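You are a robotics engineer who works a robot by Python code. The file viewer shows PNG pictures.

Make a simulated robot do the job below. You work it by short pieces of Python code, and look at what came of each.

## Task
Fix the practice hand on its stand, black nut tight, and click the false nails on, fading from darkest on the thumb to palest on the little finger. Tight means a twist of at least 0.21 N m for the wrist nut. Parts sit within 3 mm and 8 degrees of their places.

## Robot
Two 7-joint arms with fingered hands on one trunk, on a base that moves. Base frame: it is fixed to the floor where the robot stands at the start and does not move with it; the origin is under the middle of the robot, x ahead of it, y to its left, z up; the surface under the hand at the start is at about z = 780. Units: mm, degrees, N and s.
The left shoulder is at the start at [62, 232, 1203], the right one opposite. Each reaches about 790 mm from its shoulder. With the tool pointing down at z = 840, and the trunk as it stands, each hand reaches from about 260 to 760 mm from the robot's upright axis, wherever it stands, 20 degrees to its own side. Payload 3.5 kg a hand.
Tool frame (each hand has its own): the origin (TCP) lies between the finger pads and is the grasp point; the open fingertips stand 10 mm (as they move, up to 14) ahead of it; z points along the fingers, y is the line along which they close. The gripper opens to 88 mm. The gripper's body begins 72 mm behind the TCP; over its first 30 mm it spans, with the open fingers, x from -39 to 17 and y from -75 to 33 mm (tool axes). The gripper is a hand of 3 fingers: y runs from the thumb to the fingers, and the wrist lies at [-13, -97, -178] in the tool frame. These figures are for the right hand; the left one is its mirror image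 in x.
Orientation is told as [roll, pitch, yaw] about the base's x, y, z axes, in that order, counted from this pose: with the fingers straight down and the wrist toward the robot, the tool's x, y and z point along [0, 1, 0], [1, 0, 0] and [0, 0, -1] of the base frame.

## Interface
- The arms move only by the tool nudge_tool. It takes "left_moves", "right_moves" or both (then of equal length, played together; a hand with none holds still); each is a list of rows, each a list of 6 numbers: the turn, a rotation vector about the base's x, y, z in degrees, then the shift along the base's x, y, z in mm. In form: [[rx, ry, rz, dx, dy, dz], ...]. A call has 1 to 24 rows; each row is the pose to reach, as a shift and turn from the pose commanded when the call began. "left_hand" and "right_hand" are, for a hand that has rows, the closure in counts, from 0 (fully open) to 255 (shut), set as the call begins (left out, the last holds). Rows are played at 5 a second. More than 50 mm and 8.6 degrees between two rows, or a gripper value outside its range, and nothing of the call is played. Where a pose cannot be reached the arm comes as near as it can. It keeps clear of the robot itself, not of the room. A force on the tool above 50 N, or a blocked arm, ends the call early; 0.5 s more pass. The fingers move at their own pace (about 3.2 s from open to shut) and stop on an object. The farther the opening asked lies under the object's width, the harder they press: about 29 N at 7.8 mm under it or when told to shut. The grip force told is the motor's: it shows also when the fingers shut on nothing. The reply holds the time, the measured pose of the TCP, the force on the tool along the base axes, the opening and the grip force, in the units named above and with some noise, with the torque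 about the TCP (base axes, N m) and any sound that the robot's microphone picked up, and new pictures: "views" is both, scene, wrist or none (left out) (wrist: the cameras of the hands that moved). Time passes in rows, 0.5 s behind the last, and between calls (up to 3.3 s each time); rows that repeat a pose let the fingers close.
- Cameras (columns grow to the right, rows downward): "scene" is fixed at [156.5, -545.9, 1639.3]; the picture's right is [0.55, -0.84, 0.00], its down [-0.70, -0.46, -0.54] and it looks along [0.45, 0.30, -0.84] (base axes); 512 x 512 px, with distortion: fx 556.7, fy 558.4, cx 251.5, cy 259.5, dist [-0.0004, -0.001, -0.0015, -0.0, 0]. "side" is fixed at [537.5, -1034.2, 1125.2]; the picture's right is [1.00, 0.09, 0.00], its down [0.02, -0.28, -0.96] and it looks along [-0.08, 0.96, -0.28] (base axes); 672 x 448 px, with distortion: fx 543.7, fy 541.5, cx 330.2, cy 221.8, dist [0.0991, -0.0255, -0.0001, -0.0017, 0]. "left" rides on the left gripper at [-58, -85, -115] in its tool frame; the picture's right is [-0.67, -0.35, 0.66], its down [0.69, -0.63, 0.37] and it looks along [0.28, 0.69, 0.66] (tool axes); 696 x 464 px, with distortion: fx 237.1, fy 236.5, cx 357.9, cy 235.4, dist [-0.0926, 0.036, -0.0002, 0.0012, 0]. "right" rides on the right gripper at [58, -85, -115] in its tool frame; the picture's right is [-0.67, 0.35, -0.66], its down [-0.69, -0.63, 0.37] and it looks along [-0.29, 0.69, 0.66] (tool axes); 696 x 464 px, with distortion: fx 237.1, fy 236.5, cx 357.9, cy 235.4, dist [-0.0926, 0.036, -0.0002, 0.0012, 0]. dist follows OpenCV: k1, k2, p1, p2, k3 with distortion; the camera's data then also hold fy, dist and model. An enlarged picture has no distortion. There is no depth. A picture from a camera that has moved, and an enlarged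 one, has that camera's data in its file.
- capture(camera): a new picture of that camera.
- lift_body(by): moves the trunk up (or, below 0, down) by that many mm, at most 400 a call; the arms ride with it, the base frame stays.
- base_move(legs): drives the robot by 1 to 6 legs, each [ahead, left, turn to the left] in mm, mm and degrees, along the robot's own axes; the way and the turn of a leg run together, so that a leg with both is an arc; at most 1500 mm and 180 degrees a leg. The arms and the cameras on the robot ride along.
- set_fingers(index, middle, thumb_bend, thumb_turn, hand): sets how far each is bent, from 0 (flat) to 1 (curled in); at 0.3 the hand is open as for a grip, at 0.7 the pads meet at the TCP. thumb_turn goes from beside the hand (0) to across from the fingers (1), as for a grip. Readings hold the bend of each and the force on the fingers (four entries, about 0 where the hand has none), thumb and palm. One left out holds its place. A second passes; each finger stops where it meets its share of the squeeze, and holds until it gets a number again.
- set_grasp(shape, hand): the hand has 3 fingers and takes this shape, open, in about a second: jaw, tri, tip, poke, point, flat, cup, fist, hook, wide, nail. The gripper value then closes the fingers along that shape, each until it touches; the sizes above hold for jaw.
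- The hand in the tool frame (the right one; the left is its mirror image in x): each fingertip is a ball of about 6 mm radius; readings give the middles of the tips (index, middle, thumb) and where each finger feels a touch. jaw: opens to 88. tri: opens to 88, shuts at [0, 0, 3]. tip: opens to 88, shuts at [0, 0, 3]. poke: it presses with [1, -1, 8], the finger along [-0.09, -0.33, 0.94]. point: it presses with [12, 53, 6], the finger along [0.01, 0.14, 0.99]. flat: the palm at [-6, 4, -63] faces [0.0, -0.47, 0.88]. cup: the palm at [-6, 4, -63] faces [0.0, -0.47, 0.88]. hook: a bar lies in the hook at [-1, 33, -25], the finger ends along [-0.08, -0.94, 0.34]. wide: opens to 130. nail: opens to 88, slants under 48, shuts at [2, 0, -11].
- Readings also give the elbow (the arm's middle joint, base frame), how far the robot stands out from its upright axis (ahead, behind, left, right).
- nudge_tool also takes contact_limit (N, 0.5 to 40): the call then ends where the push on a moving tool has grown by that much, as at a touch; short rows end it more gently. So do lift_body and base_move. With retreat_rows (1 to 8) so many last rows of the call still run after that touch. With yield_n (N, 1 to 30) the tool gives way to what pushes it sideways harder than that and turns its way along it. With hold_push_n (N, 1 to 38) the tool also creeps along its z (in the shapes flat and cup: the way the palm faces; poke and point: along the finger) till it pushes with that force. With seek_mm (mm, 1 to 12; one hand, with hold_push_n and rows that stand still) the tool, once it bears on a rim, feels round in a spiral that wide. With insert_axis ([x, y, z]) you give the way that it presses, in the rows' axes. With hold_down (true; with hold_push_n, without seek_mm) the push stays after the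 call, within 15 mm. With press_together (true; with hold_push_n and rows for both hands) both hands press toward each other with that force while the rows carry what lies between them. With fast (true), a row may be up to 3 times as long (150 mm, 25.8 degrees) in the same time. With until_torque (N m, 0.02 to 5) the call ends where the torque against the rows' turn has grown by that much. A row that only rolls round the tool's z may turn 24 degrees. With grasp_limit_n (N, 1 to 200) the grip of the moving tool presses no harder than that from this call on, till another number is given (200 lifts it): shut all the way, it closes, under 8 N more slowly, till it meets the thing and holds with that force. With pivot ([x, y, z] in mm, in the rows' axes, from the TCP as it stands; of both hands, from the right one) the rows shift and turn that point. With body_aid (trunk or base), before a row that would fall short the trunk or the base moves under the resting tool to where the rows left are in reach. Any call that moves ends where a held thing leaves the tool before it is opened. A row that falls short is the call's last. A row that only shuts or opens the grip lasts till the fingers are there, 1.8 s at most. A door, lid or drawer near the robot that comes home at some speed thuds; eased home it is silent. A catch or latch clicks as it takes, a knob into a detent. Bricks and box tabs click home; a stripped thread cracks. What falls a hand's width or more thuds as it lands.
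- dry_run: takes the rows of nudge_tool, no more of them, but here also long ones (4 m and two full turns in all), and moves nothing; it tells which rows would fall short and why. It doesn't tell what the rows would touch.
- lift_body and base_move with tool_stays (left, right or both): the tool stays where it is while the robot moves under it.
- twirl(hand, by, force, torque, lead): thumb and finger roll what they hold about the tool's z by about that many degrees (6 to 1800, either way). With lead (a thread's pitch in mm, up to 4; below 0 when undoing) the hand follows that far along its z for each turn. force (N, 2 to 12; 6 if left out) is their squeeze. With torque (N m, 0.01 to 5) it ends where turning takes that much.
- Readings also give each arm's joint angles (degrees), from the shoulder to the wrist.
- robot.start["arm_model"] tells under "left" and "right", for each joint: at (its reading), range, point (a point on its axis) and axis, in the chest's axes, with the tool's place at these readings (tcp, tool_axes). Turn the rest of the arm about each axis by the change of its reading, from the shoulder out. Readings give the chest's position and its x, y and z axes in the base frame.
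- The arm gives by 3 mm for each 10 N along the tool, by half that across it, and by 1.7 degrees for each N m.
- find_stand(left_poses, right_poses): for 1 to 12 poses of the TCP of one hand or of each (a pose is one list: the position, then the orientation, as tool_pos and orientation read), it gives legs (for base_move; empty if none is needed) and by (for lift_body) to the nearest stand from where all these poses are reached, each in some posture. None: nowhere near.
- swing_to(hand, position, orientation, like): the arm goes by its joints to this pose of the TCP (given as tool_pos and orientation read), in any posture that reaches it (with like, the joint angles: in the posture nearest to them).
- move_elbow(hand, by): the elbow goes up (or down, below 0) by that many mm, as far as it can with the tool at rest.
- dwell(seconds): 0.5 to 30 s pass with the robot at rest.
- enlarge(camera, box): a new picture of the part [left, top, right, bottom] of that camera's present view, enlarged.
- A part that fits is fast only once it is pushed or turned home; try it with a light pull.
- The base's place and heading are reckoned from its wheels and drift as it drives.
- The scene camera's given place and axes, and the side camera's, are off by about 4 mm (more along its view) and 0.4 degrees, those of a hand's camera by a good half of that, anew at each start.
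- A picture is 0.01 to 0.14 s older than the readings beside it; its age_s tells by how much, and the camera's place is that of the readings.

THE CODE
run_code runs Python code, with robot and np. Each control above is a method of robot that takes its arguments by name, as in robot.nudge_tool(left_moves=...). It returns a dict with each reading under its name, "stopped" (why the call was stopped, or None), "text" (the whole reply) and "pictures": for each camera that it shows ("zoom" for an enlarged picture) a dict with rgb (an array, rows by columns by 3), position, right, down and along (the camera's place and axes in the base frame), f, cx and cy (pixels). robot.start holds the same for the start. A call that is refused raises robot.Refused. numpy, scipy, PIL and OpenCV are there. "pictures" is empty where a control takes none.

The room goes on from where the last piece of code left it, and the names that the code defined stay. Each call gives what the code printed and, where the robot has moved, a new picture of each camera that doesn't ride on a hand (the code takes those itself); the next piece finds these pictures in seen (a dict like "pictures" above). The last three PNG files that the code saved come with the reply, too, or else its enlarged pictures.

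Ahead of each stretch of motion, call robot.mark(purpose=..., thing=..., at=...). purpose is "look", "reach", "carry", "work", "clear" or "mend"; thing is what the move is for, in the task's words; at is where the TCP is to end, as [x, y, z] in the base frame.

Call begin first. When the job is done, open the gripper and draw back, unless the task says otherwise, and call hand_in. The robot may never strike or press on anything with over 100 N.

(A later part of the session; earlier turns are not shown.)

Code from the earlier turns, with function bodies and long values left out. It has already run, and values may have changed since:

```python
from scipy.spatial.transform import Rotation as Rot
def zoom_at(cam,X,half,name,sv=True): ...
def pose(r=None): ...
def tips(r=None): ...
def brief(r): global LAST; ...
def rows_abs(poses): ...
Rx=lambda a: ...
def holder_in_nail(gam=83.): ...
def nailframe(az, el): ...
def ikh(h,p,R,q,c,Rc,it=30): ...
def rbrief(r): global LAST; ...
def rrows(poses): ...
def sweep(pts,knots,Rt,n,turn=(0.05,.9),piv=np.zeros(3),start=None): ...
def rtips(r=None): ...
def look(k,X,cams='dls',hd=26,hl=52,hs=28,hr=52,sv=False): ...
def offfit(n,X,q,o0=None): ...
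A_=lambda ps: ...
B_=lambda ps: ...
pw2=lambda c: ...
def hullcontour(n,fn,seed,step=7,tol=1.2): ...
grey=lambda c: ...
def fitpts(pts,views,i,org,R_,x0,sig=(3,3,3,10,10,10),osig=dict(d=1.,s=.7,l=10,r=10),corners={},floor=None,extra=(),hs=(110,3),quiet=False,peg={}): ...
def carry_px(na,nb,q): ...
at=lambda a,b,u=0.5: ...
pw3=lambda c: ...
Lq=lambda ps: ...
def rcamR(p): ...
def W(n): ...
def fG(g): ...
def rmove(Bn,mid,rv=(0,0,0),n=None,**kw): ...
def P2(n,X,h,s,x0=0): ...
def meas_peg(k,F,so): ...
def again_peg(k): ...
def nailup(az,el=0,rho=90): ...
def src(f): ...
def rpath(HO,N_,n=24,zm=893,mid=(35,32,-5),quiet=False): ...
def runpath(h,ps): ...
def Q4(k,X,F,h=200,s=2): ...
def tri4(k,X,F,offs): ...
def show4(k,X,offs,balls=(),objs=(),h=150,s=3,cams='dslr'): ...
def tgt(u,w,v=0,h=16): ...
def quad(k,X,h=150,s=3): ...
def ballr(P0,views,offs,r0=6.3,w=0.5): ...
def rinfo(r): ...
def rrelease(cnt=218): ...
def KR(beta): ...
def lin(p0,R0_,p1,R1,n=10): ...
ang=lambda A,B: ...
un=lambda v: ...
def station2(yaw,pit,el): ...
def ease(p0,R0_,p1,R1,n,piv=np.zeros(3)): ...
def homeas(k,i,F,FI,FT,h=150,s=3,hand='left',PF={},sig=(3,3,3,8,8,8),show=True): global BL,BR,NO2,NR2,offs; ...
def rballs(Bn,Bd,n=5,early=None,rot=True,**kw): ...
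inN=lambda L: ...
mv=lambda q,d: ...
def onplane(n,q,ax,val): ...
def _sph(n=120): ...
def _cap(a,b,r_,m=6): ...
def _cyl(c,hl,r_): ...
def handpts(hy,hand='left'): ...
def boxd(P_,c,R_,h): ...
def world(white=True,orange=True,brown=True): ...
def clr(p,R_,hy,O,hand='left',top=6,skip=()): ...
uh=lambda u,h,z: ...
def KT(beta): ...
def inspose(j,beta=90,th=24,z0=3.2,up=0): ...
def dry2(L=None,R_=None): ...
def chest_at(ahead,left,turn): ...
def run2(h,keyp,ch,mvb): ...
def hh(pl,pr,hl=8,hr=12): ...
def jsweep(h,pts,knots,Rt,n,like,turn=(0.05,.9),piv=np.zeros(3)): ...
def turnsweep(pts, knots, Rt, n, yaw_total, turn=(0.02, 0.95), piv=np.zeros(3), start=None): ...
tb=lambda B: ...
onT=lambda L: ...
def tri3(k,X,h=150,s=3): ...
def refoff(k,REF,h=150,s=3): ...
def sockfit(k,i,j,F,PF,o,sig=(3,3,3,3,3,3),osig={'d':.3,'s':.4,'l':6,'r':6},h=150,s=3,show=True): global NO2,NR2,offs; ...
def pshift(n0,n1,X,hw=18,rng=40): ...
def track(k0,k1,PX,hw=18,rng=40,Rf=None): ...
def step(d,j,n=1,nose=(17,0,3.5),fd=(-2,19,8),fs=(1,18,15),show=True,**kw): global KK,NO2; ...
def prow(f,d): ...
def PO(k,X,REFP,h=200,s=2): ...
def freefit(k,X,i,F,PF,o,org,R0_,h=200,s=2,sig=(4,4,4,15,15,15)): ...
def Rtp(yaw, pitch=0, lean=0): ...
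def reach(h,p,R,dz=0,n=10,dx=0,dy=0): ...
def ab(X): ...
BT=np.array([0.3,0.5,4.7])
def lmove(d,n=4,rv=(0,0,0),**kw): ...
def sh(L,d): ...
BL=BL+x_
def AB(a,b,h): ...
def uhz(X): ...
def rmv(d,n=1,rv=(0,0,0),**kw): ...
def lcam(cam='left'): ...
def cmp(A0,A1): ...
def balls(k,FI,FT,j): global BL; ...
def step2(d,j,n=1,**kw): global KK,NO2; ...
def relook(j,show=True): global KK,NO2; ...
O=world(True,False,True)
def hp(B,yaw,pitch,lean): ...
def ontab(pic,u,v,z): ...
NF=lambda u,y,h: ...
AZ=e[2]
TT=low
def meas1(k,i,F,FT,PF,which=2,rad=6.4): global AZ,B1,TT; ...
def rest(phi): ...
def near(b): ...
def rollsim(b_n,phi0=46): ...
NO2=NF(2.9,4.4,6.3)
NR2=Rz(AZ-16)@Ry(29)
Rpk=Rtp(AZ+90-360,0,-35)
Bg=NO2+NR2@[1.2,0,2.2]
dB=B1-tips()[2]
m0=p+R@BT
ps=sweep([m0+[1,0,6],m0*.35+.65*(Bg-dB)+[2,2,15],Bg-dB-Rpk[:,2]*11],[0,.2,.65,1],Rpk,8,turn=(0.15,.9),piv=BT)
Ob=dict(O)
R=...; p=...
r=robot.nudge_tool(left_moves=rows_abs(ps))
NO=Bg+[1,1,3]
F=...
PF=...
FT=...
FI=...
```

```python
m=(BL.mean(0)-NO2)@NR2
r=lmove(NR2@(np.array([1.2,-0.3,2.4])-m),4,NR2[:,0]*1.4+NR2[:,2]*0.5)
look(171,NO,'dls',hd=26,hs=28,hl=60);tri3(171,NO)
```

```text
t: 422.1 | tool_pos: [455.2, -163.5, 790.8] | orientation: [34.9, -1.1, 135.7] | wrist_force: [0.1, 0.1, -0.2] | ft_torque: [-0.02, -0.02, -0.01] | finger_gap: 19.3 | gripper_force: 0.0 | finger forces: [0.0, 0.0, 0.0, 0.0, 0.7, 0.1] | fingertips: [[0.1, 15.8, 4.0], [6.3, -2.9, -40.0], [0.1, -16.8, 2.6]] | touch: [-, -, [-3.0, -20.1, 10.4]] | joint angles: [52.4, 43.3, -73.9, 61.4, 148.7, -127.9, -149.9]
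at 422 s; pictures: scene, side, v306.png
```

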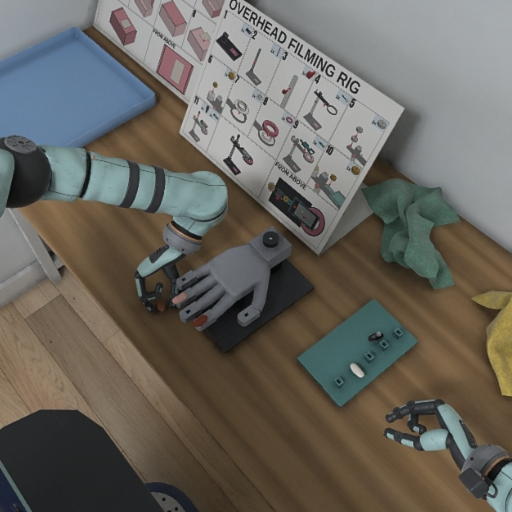

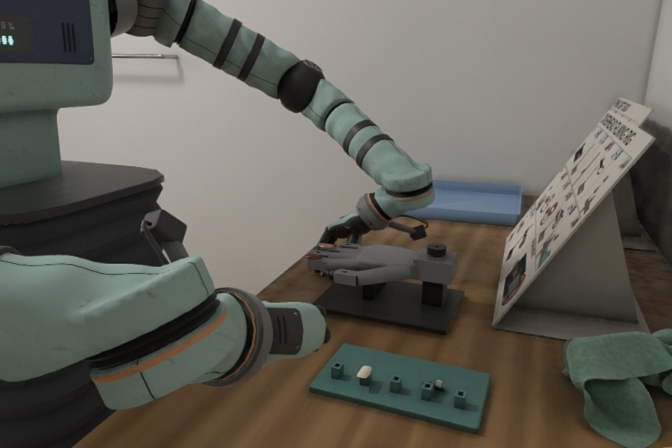

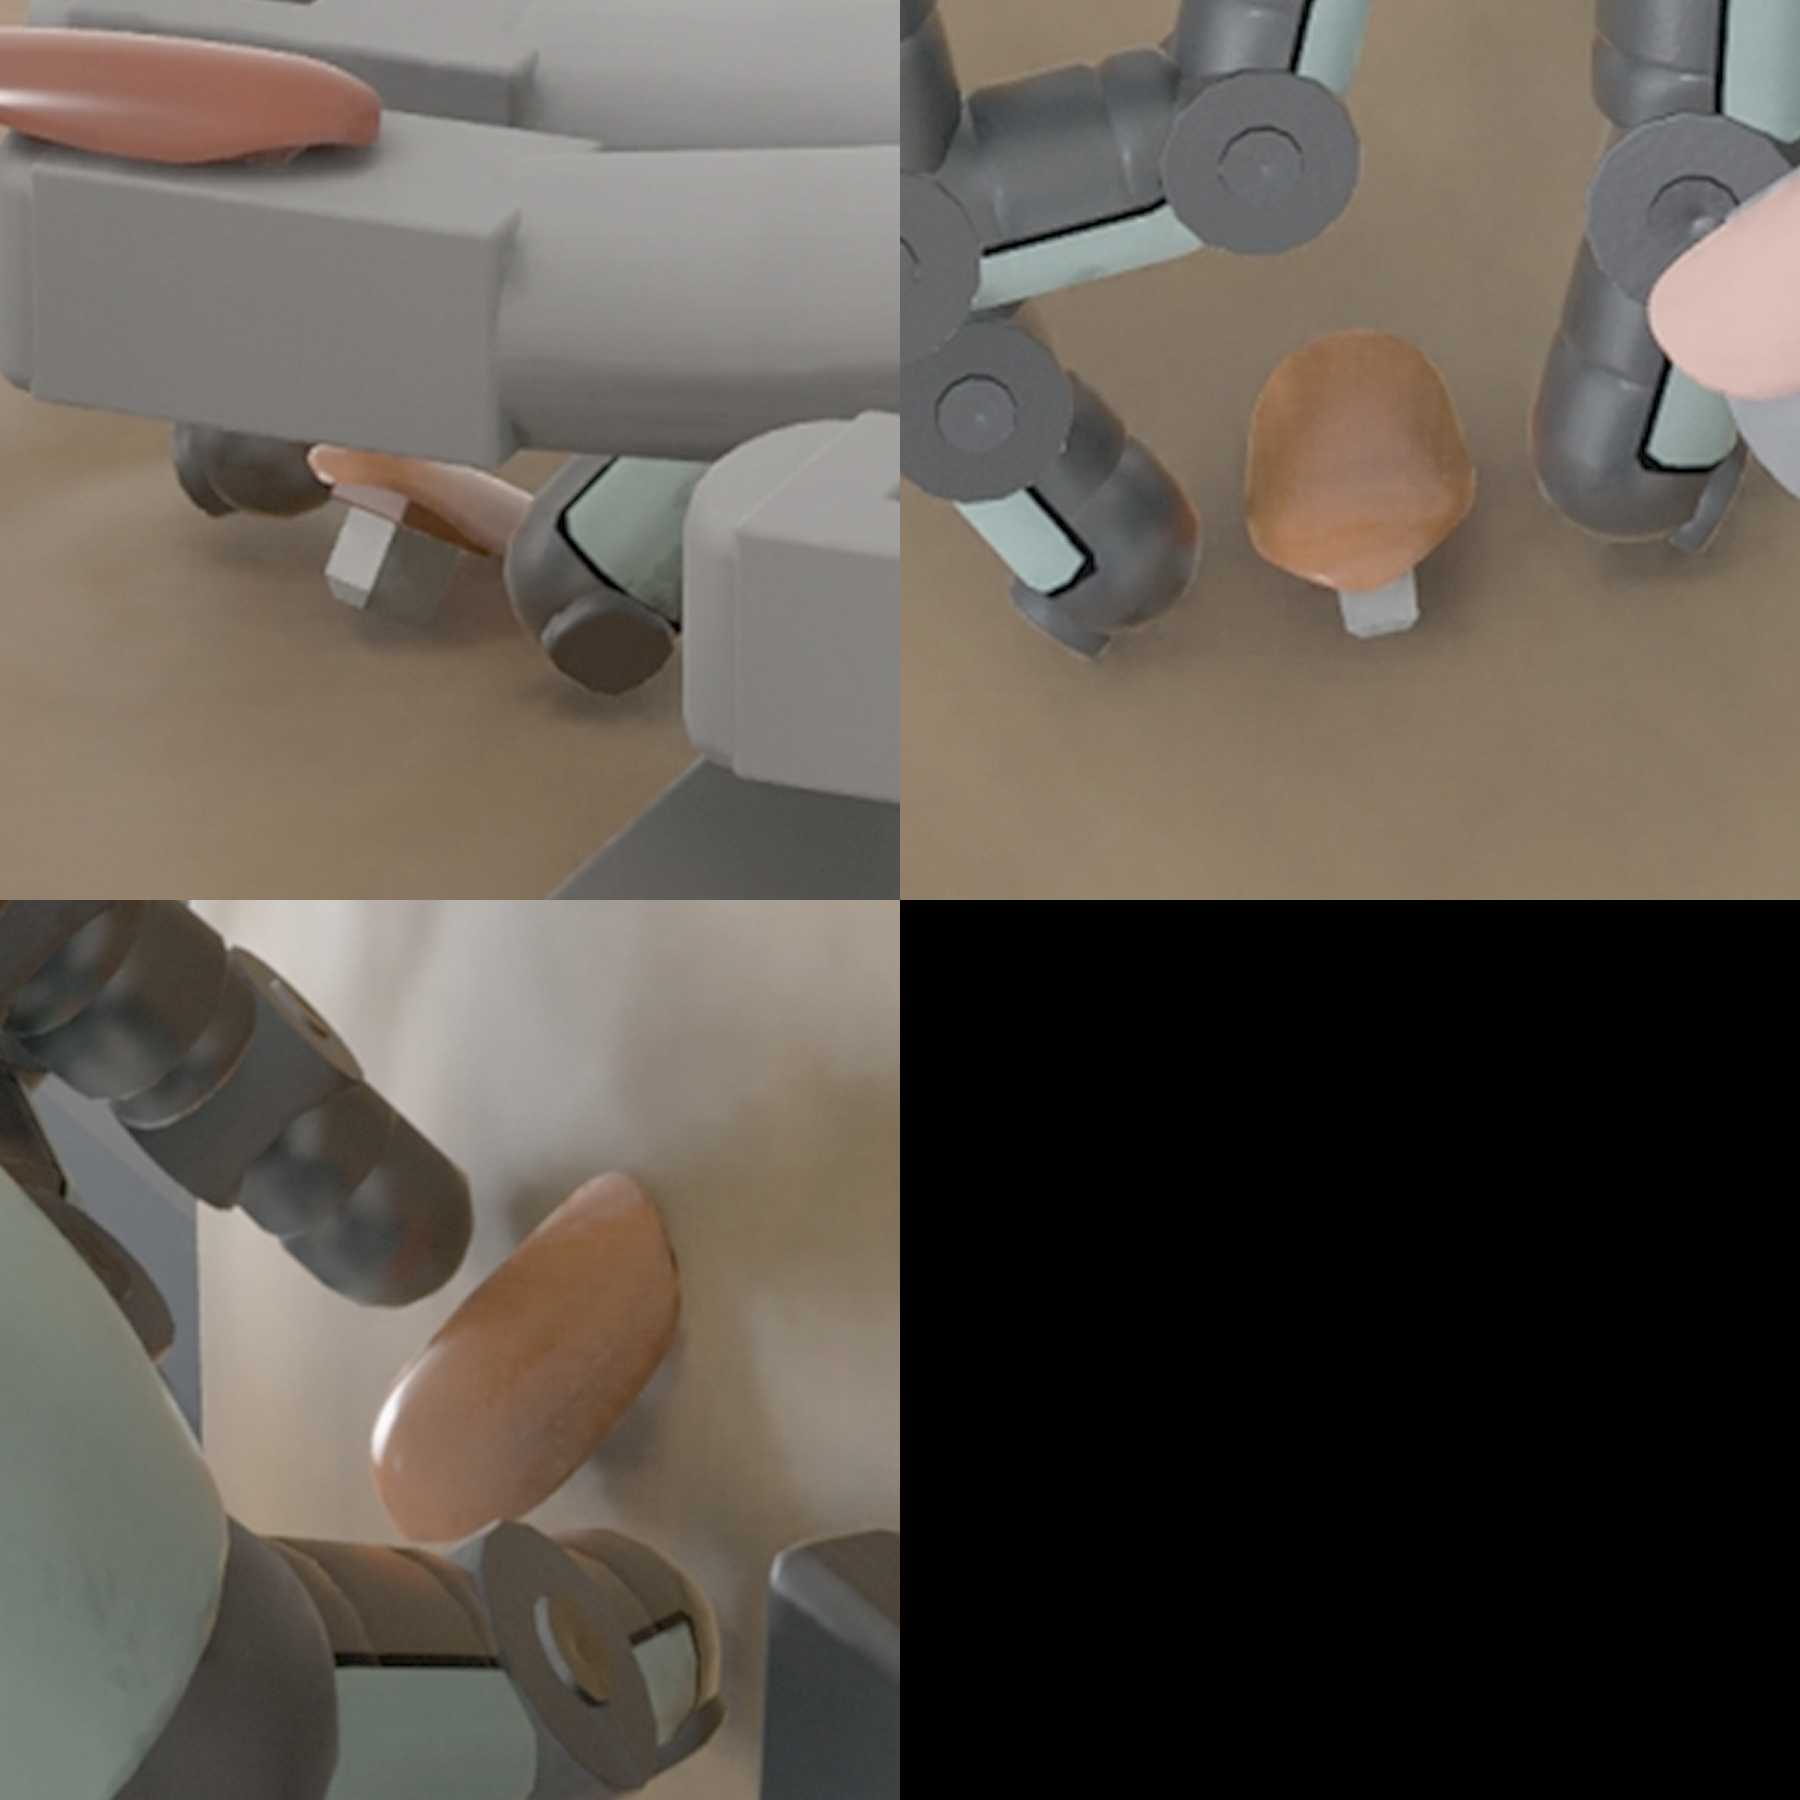

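```python
F={'d':[(308,457),(320,478),(500,478)],
's':[(1370,330),(1415,347),(1450,395),(1475,478),(1462,520),(1417,565),(1367,591),(1312,583),(1262,557),(1246,505),(1250,425),(1275,370),(1320,338)],
'l':[(612,1173),(645,1192),(668,1240),(680,1295),(665,1355),(615,1425),(555,1485),(550,1220),(480,1292),(410,1370),(372,1440),(382,1500),(430,1541)]}
PF={'d':[(345,517),(325,572),(338,600),(410,623),(438,608),(455,565)],'s':[(1340,600),(1347,632),(1367,638),(1412,627),(1418,605)]}
FT={'s':[(1532,430),(1534,472),(1551,507),(1586,531),(1631,541),(1666,537)],'l':[(592,1529),(642,1540),(682,1571),(712,1616),(721,1666)],'d':[(520,515),(505,555),(508,595),(530,635)]}
FI={'s':[(1173,476),(1196,516),(1200,561),(1184,598),(1149,624),(1119,632)],'l':[(465,1176),(474,1222),(466,1264),(438,1292),(398,1307),(358,1303)],'d':[(235,505),(265,516),(300,513),(322,500)]}
homeas(171,0,F,FI,FT,PF=PF,sig=(.5,.5,.5,.5,.5,1));print(NO2,Rot.from_matrix(NR2).as_euler('xyz',degrees=True),BL[:,2]-TT)
```

```text
nail [-0.06  0.07  0.01 -0.3  -0.23 -0.32] peg tip [-0.04  0.04 -5.99] cost 18.2 {'d171_n': [-1.0, 1.5], 's171_n': [0.2, 0.7], 'l171_n': [-1.7, 14.1]}
(np.float64(5.7), np.float64(0.28)) (np.float64(6.46), np.float64(0.43)) 
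balls in nail [[  0.89  15.71   2.31]
 [  0.98 -17.68   2.44]] 
read [[ -0.9   14.18   0.99]
 [ -0.52 -18.44   1.8 ]]
balls in tool [[ -1.12  17.35   4.98]
 [ -0.91 -16.04   4.28]]
nail in left tool [-0.41  1.6   7.13] [-1.   -7.49 -0.42]
nail in right tool [145.11 145.75 376.48] [ 40.55 -71.42  98.58]
[ 451.5  -164.74  783.6 ] [-0.04 27.43 45.69] [8.18 8.28]
at 422 s; pictures: v307.png
```

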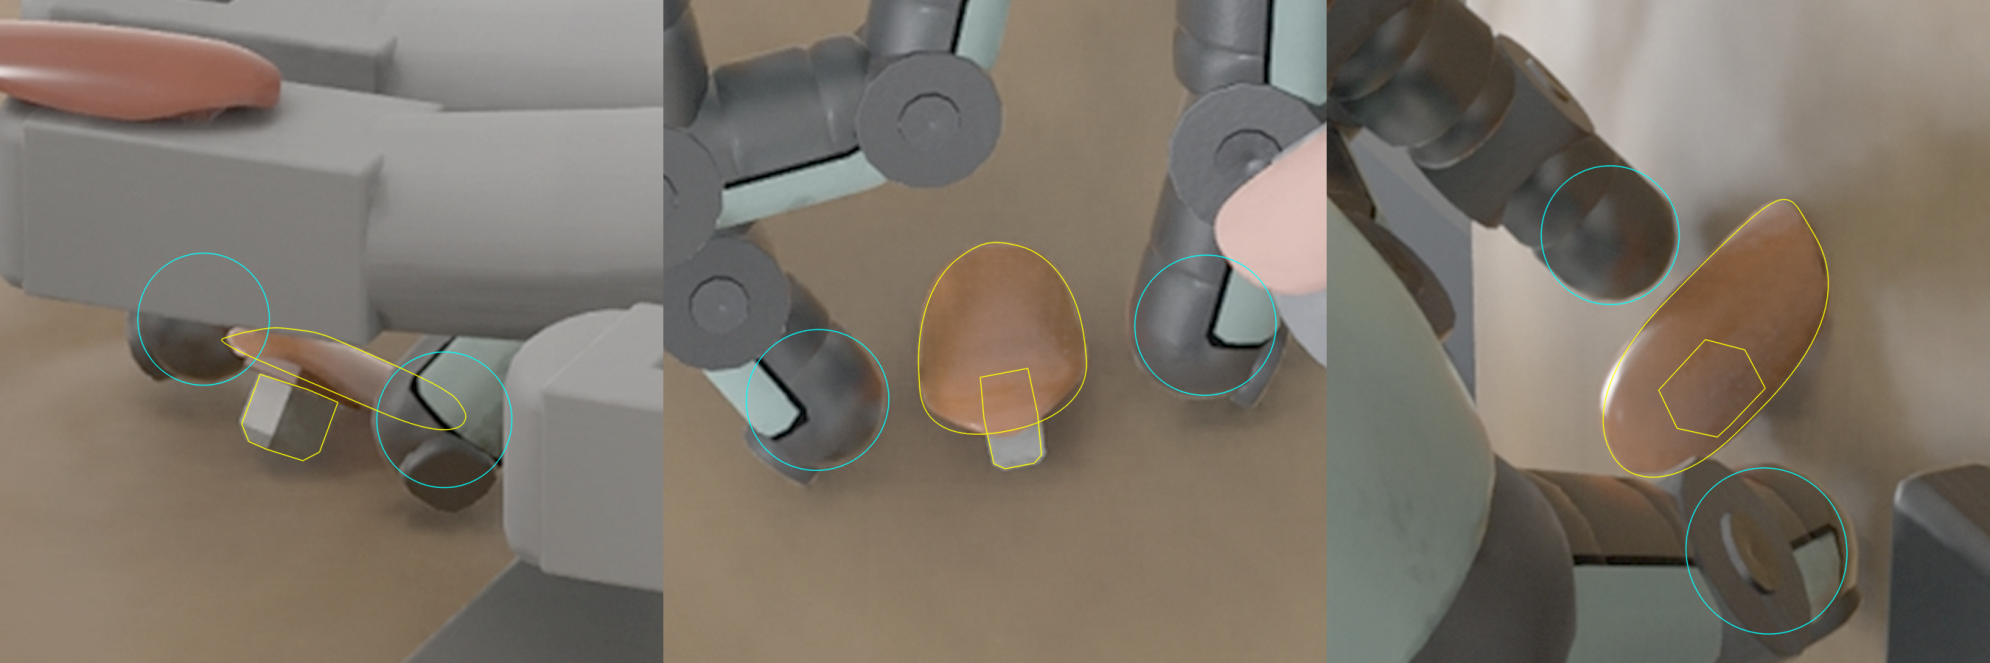

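```python
r=lmove(NR2@np.array([-0.6,0.65,0.1]),1,NR2[:,0]*-1.0)
look(172,NO,'dls',hd=26,hs=28,hl=60);tri3(172,NO)
for b in BL: track(171,172,{'d':b+[0,0,-3],'s':b},Rf=NR2)
```

```text
t: 422.6 | tool_pos: [454.3, -164.8, 791.0] | orientation: [35.0, -0.7, 135.5] | wrist_force: [-0.2, -0.2, -0.8] | ft_torque: [-0.01, 0.02, -0.04] | finger_gap: 19.3 | gripper_force: 0.1 | finger forces: [0.0, 0.0, 0.0, 0.0, 0.0, 0.0] | fingertips: [[0.1, 15.8, 4.0], [6.3, -2.9, -40.0], [0.1, -16.8, 2.6]] | joint angles: [52.1, 43.8, -73.5, 62.6, 148.2, -127.2, -149.9]
[('d', [-0.2, -0.1], 0.92), ('s', [-1.5, 7.1], 0.98)] shift [-0.51  0.23 -0.51] res 3.19
[('d', [-7.5, -1.1], 0.98), ('s', [-1.6, 6.7], 0.98)] shift [-1.66  0.46 -0.3 ] res 0.21
at 423 s; pictures: scene, side, v308.png
```

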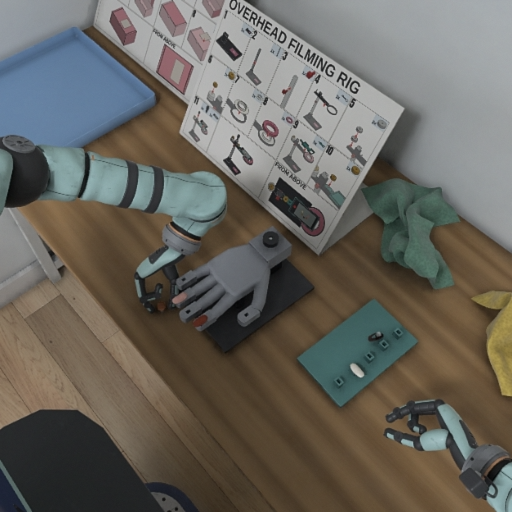

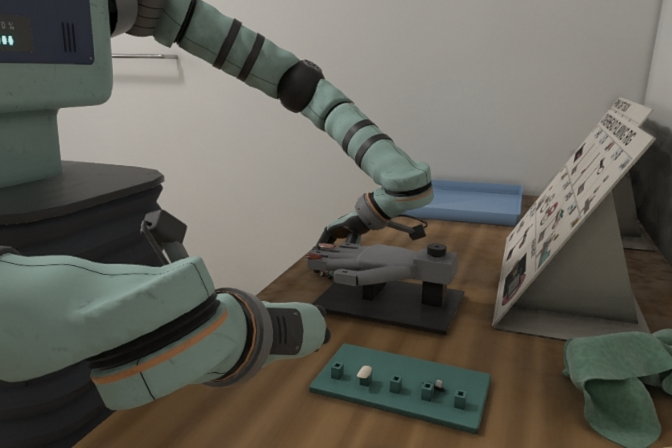

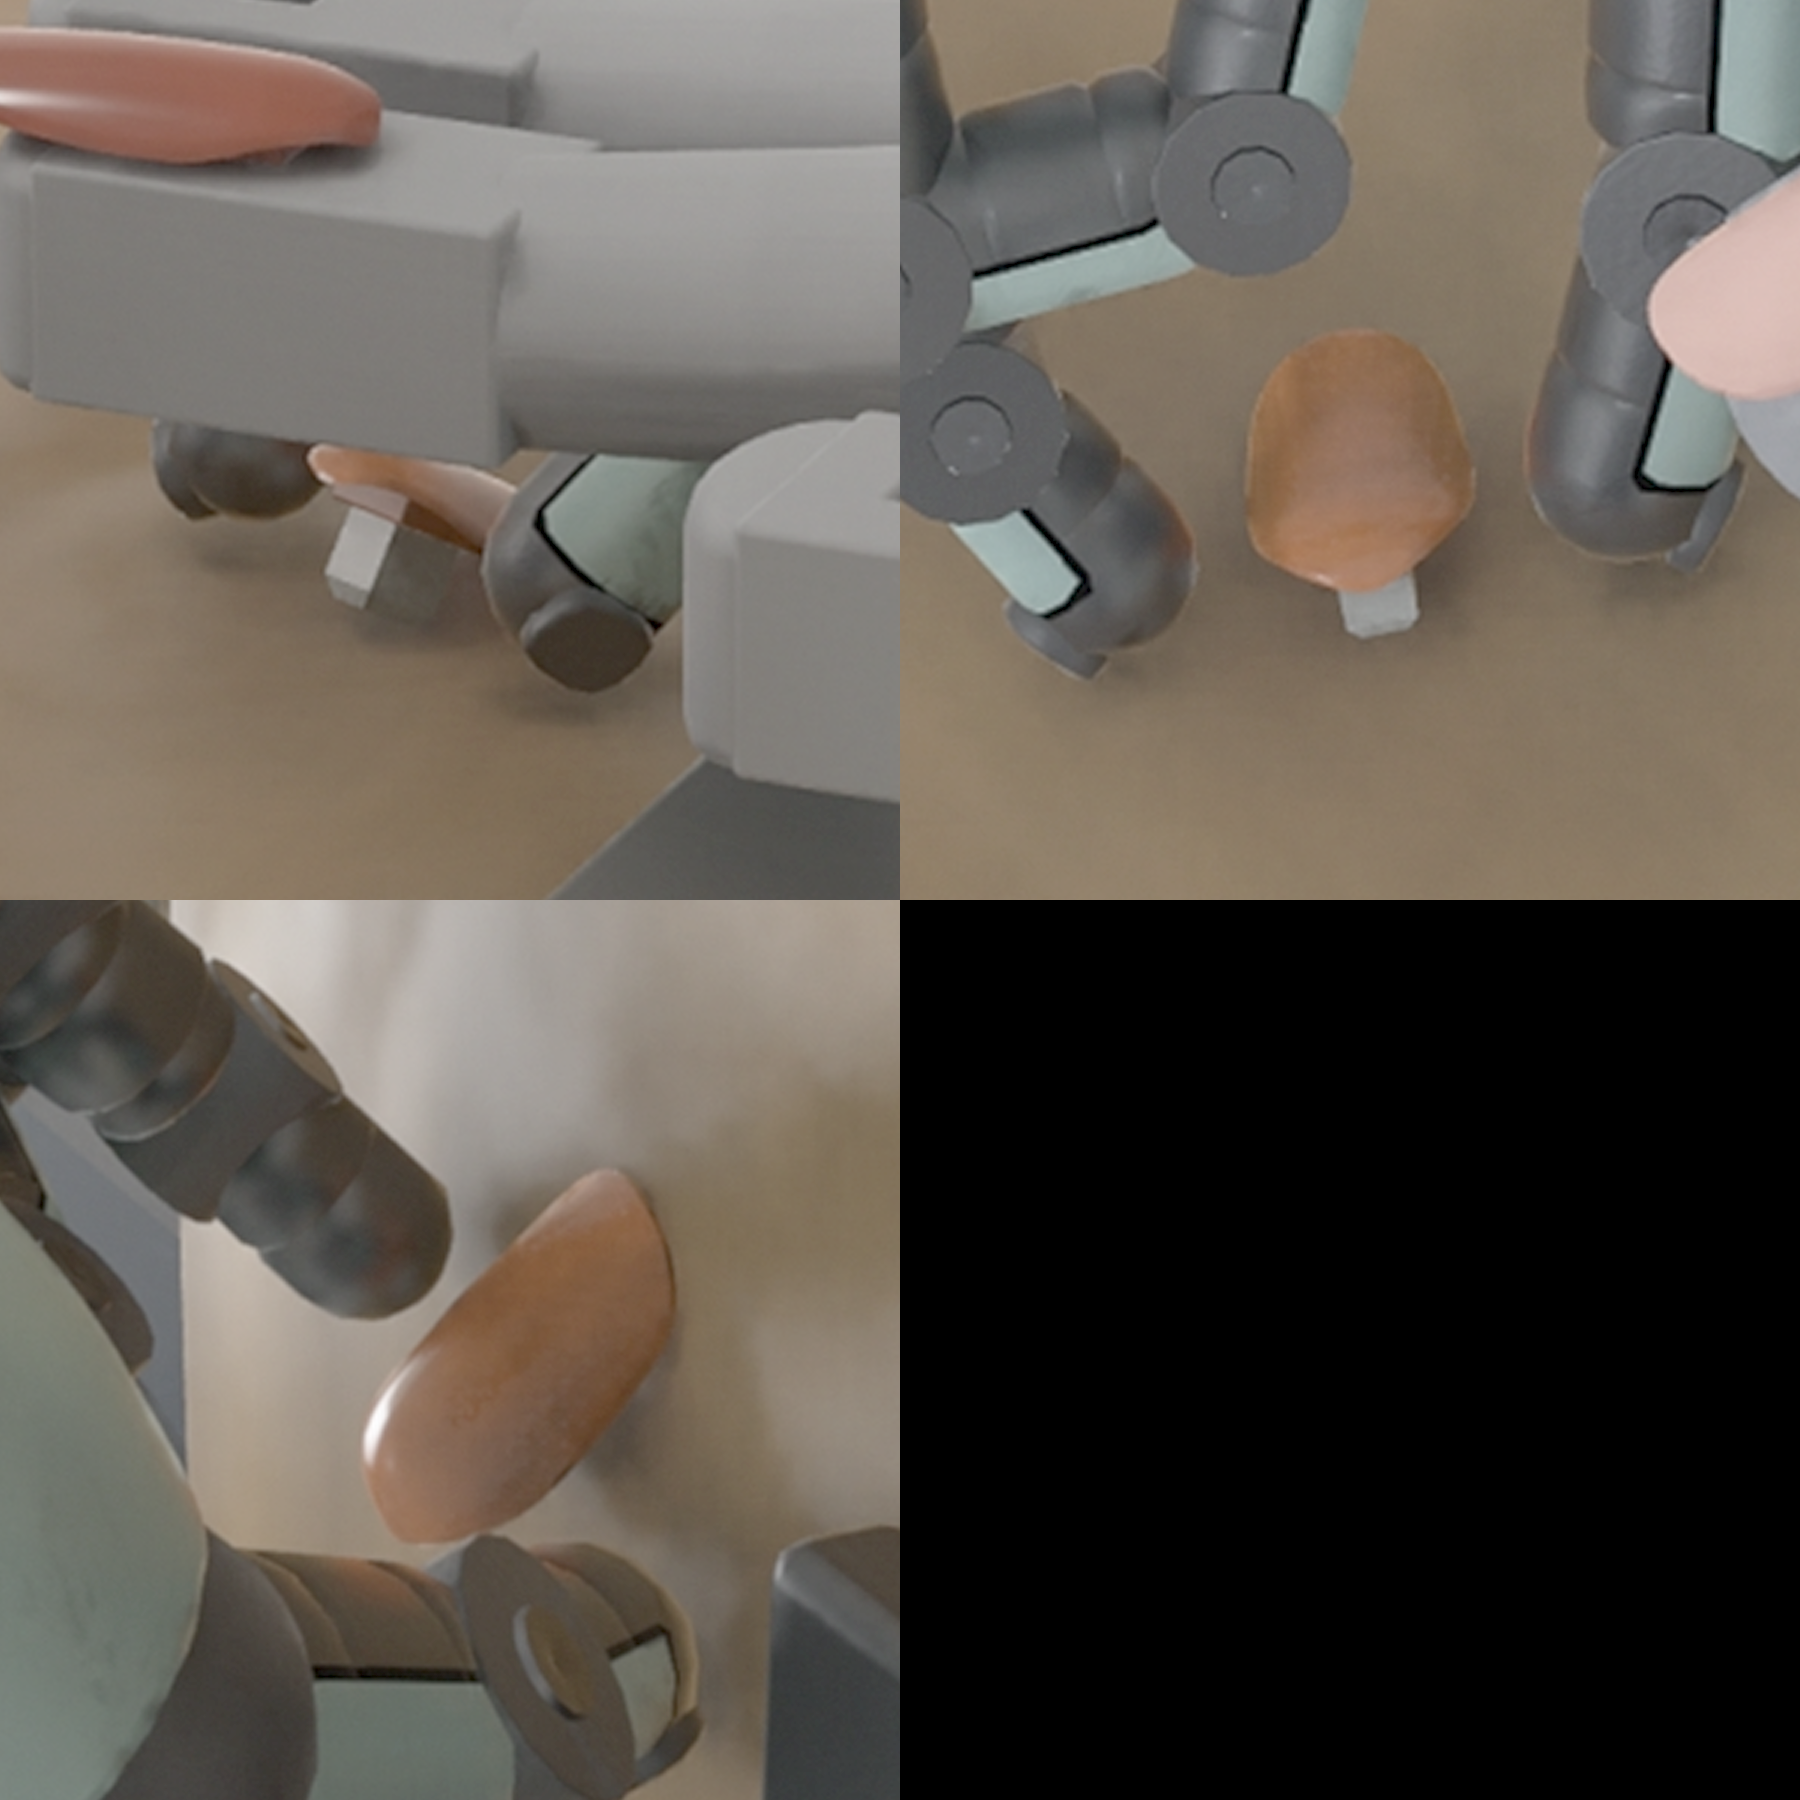

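```python
r=robot.nudge_tool(left_moves=[[0]*6]*3,left_hand=255,grasp_limit_n=1.6);brief(r)
look(173,NO,'dls',hd=26,hs=28,hl=60);tri3(173,NO)
```

```text
t: 423.8 | tool_pos: [454.5, -164.7, 791.1] | orientation: [35.0, -0.7, 135.6] | wrist_force: [-0.5, 0.1, 0.6] | mean force: [0.07, 0.18, 0.13] | ft_torque: [0.0, -0.02, -0.01] | finger_gap: 11.5 | gripper_force: 1.3 | finger forces: [1.4, 0.0, 0.0, 0.0, 1.2, 0.0] | fingertips: [[-0.9, 8.2, 2.7], [7.1, -3.6, -42.1], [-0.3, -12.9, 2.3]] | touch: [[-0.6, 5.9, 1.3], -, [-0.2, -7.4, 3.8]] | joint angles: [52.1, 43.7, -73.5, 62.5, 148.3, -127.3, -149.9]
at 424 s; pictures: scene, side, v309.png
```

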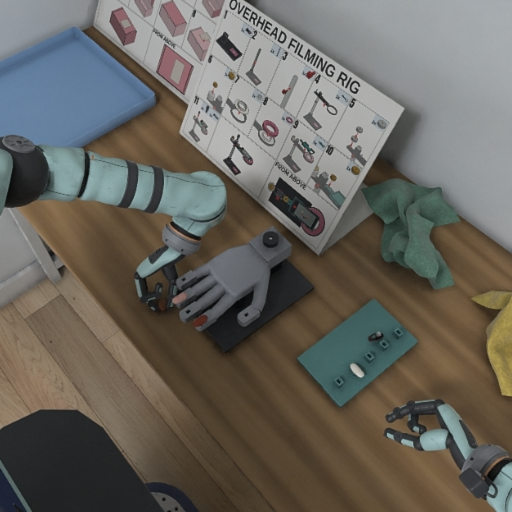

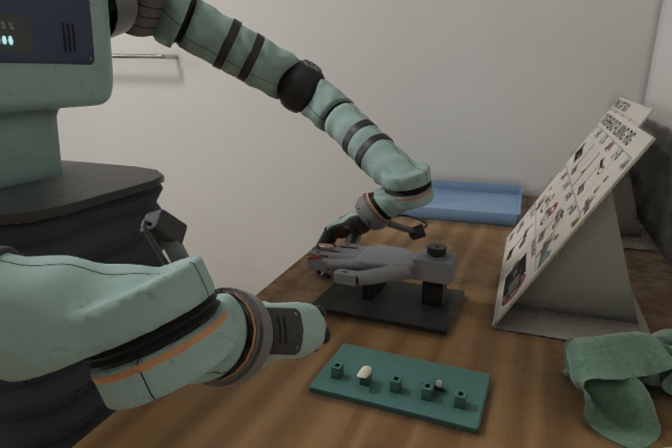

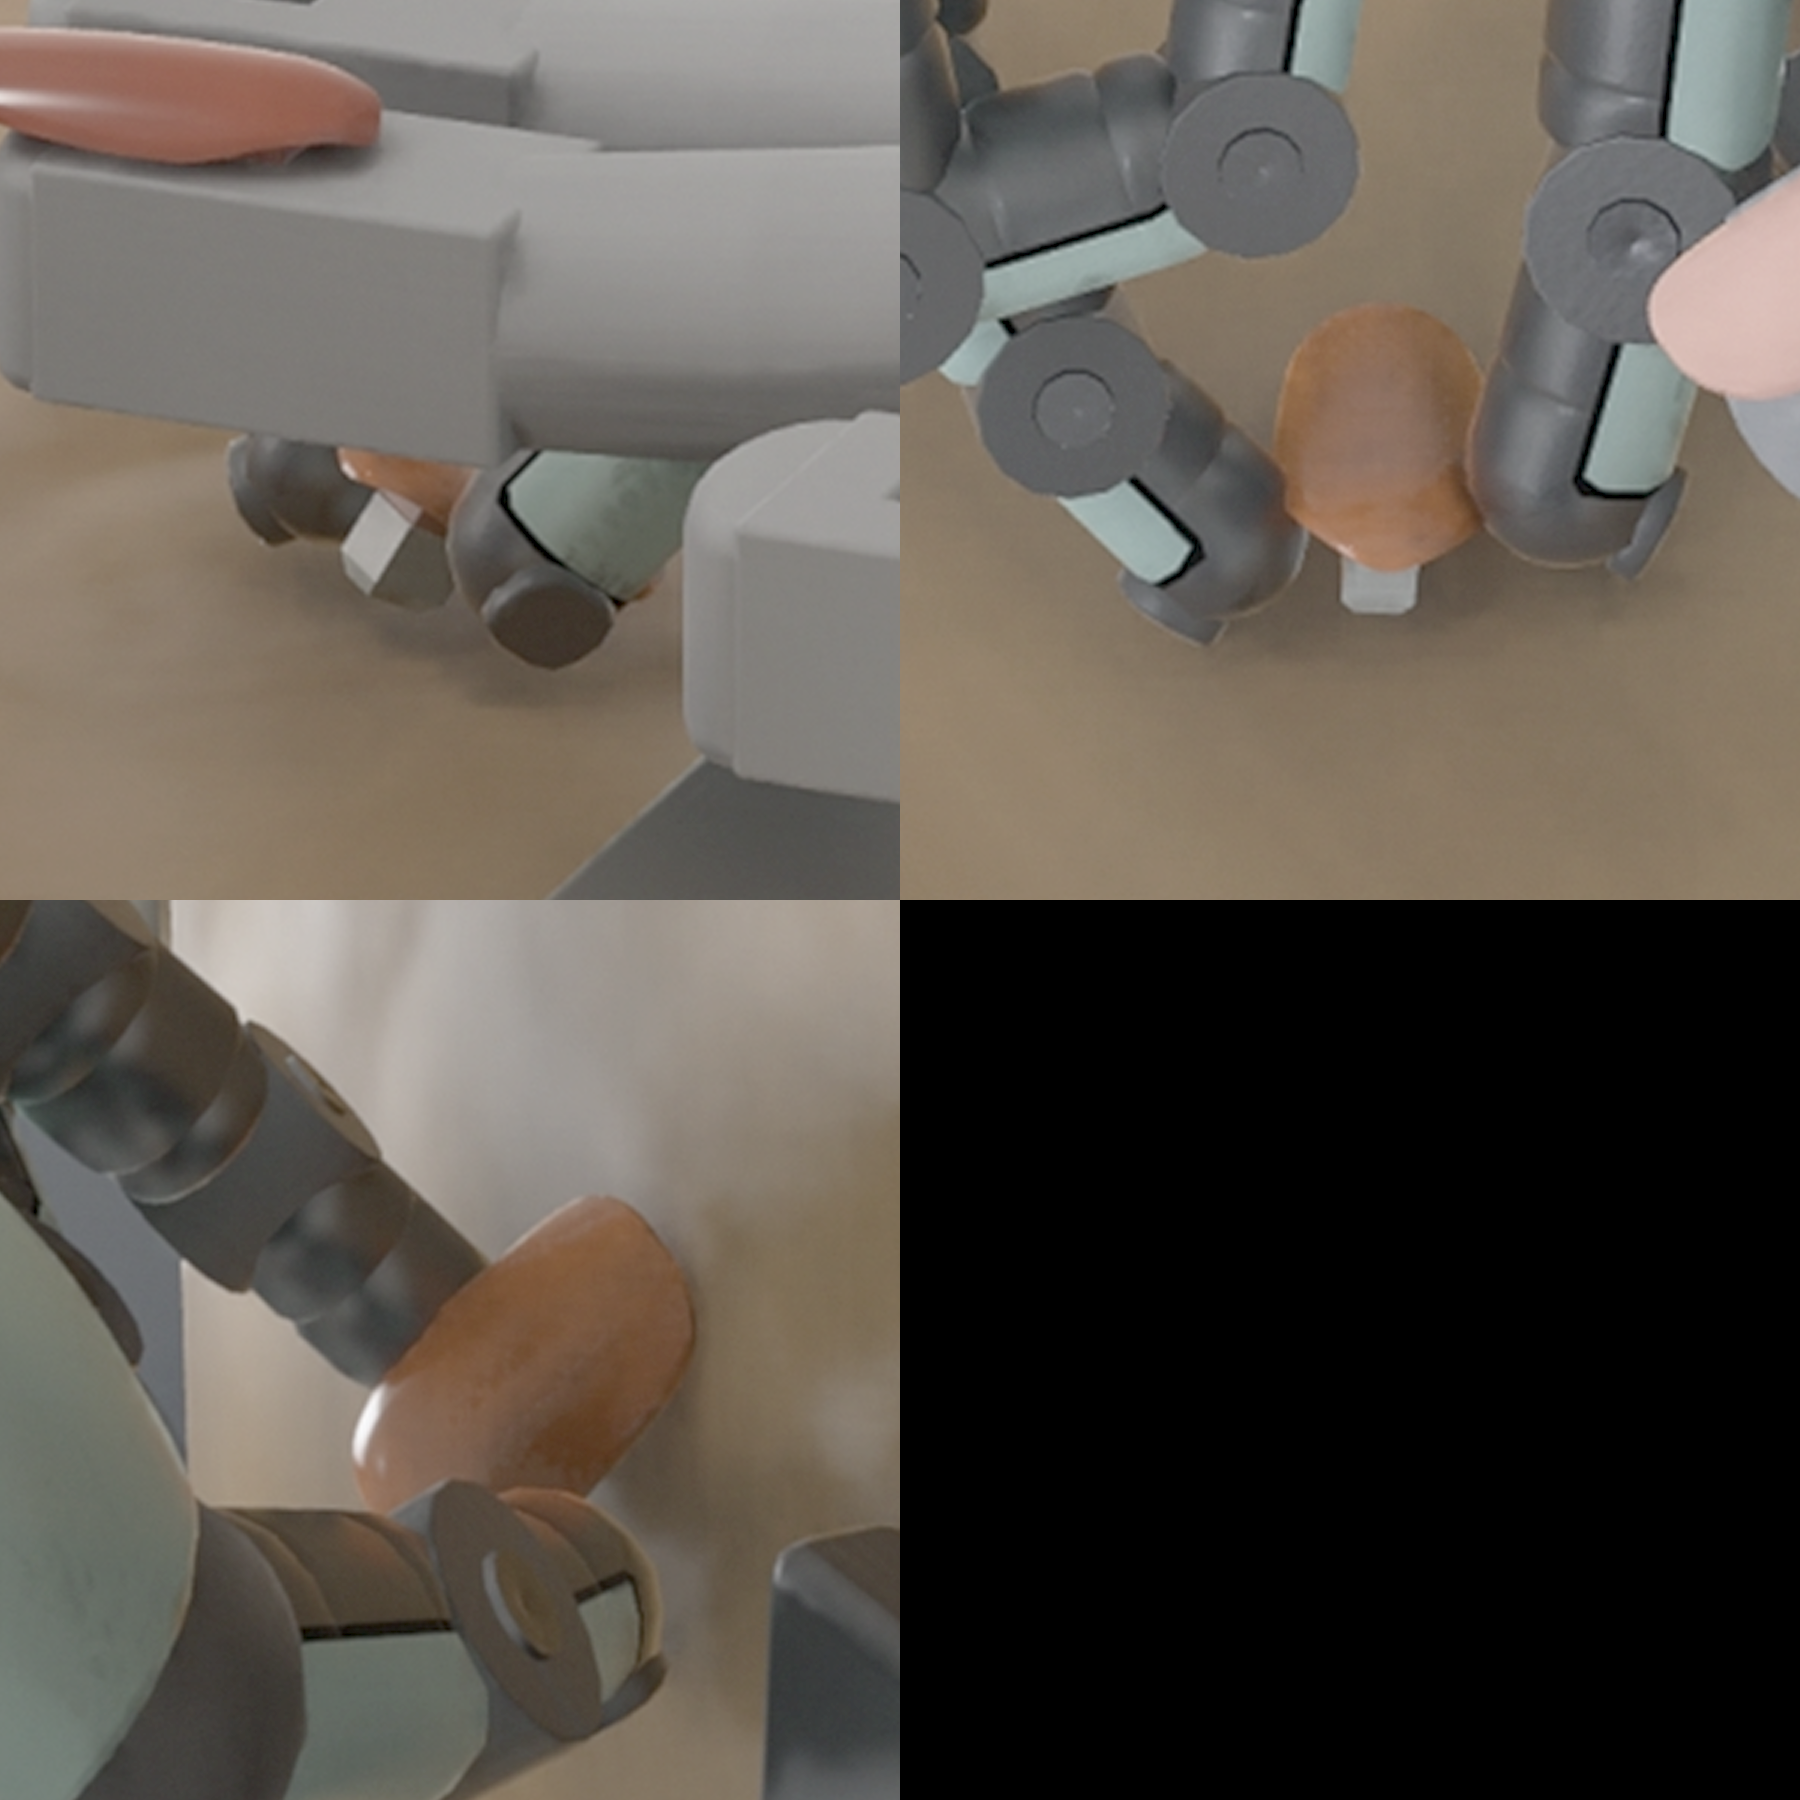

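```python
NR2=NR2@Rx(11);NO2=NO2+[1,-1,0.3]
F={'d':[(338,458),(345,475)],
's':[(1385,305),(1435,320),(1465,355),(1482,390),(1480,530),(1440,557),(1390,571),(1350,557),(1300,520),(1279,460),(1281,390),(1300,342),(1340,312)],
'l':[(597,1196),(640,1212),(678,1260),(694,1320),(685,1370),(645,1432),(600,1480),(545,1223),(490,1268),(410,1350),(353,1435),(362,1490)]}
PF={'d':[(365,510),(342,547),(348,580),(372,597),(420,611),(447,600)],'s':[(1341,575),(1342,603),(1355,613),(1405,613),(1417,598)]}
FT={'s':[(1476,500),(1495,534),(1530,558),(1572,567),(1608,563)],'l':[(535,1487),(585,1498),(625,1528),(655,1573),(664,1623)],'d':[(462,495),(447,535),(450,572),(472,612)]}
FI={'s':[(1306,540),(1292,582),(1260,608),(1230,616)],'l':[(325,1358),(345,1376),(368,1385)],'d':[(290,530),(315,541),(338,541)]}
homeas(173,0,F,FI,FT,PF=PF,sig=(2,2,2,8,5,5));print(NO2,Rot.from_matrix(NR2).as_euler('xyz',degrees=True),BL[:,2]-TT)
```

```text
nail [ 0.44  0.16  0.77  4.08 -0.93 -2.46] peg tip [ 0.55  0.58 -5.21] cost 22.3 {'d173_n': [-1.8, 1.8], 's173_n': [0.4, 0.2], 'l173_n': [-4.6, 15.3]}
(np.float64(5.7), np.float64(0.38)) (np.float64(6.46), np.float64(0.19)) 
balls in nail [[ -0.65  10.43  -1.37]
 [ -0.27 -11.48   4.53]] 
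read [[ -1.77   8.16  -0.54]
 [ -1.33 -12.16   5.17]]
balls in tool [[ -1.75  10.55   5.27]
 [ -1.04 -12.14   5.08]]
nail in left tool [-2.1   0.08  6.49] [14.53 -8.5  -1.61]
nail in right tool [145.43 146.86 375.18] [ 51.26 -58.18 106.85]
[ 453.02 -165.2   784.39] [13.69 26.96 42.78] [8.65 8.98]
at 424 s; pictures: v310.png
```

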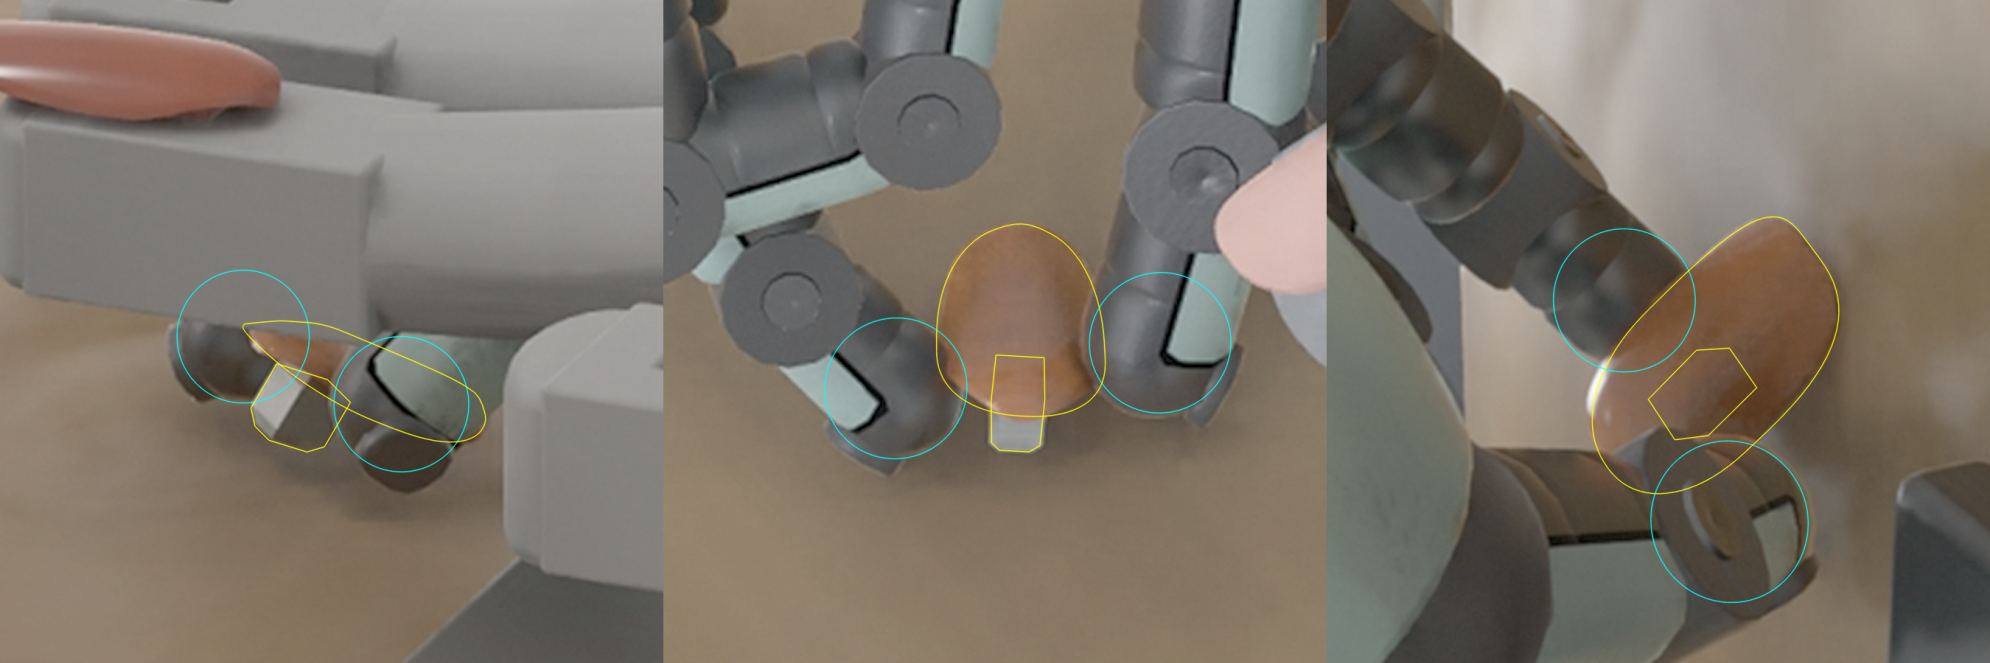

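```python
robot.mark(purpose='mend',thing='orange false nail: grip it level',at=pose()[0].round(1).tolist())
r=robot.nudge_tool(left_moves=[[0]*6],left_hand=207);brief(r)
look(174,NO,'dls',hd=26,hs=28,hl=60);tri3(174,NO)
```

```text
t: 424.9 | tool_pos: [454.5, -164.7, 791.2] | orientation: [35.0, -0.7, 135.6] | wrist_force: [-0.5, -0.3, -0.3] | mean force: [0.27, 0.01, -0.02] | ft_torque: [0.03, -0.05, 0.0] | finger_gap: 19.3 | gripper_force: 0.1 | finger forces: [0.1, 0.1, 0.0, 0.1, 0.0, 0.0] | fingertips: [[0.3, 12.8, 3.1], [6.8, -2.3, -41.2], [0.5, -15.6, 2.5]] | joint angles: [52.1, 43.7, -73.5, 62.5, 148.3, -127.3, -150.0]
at 425 s; pictures: scene, side, v311.png
```

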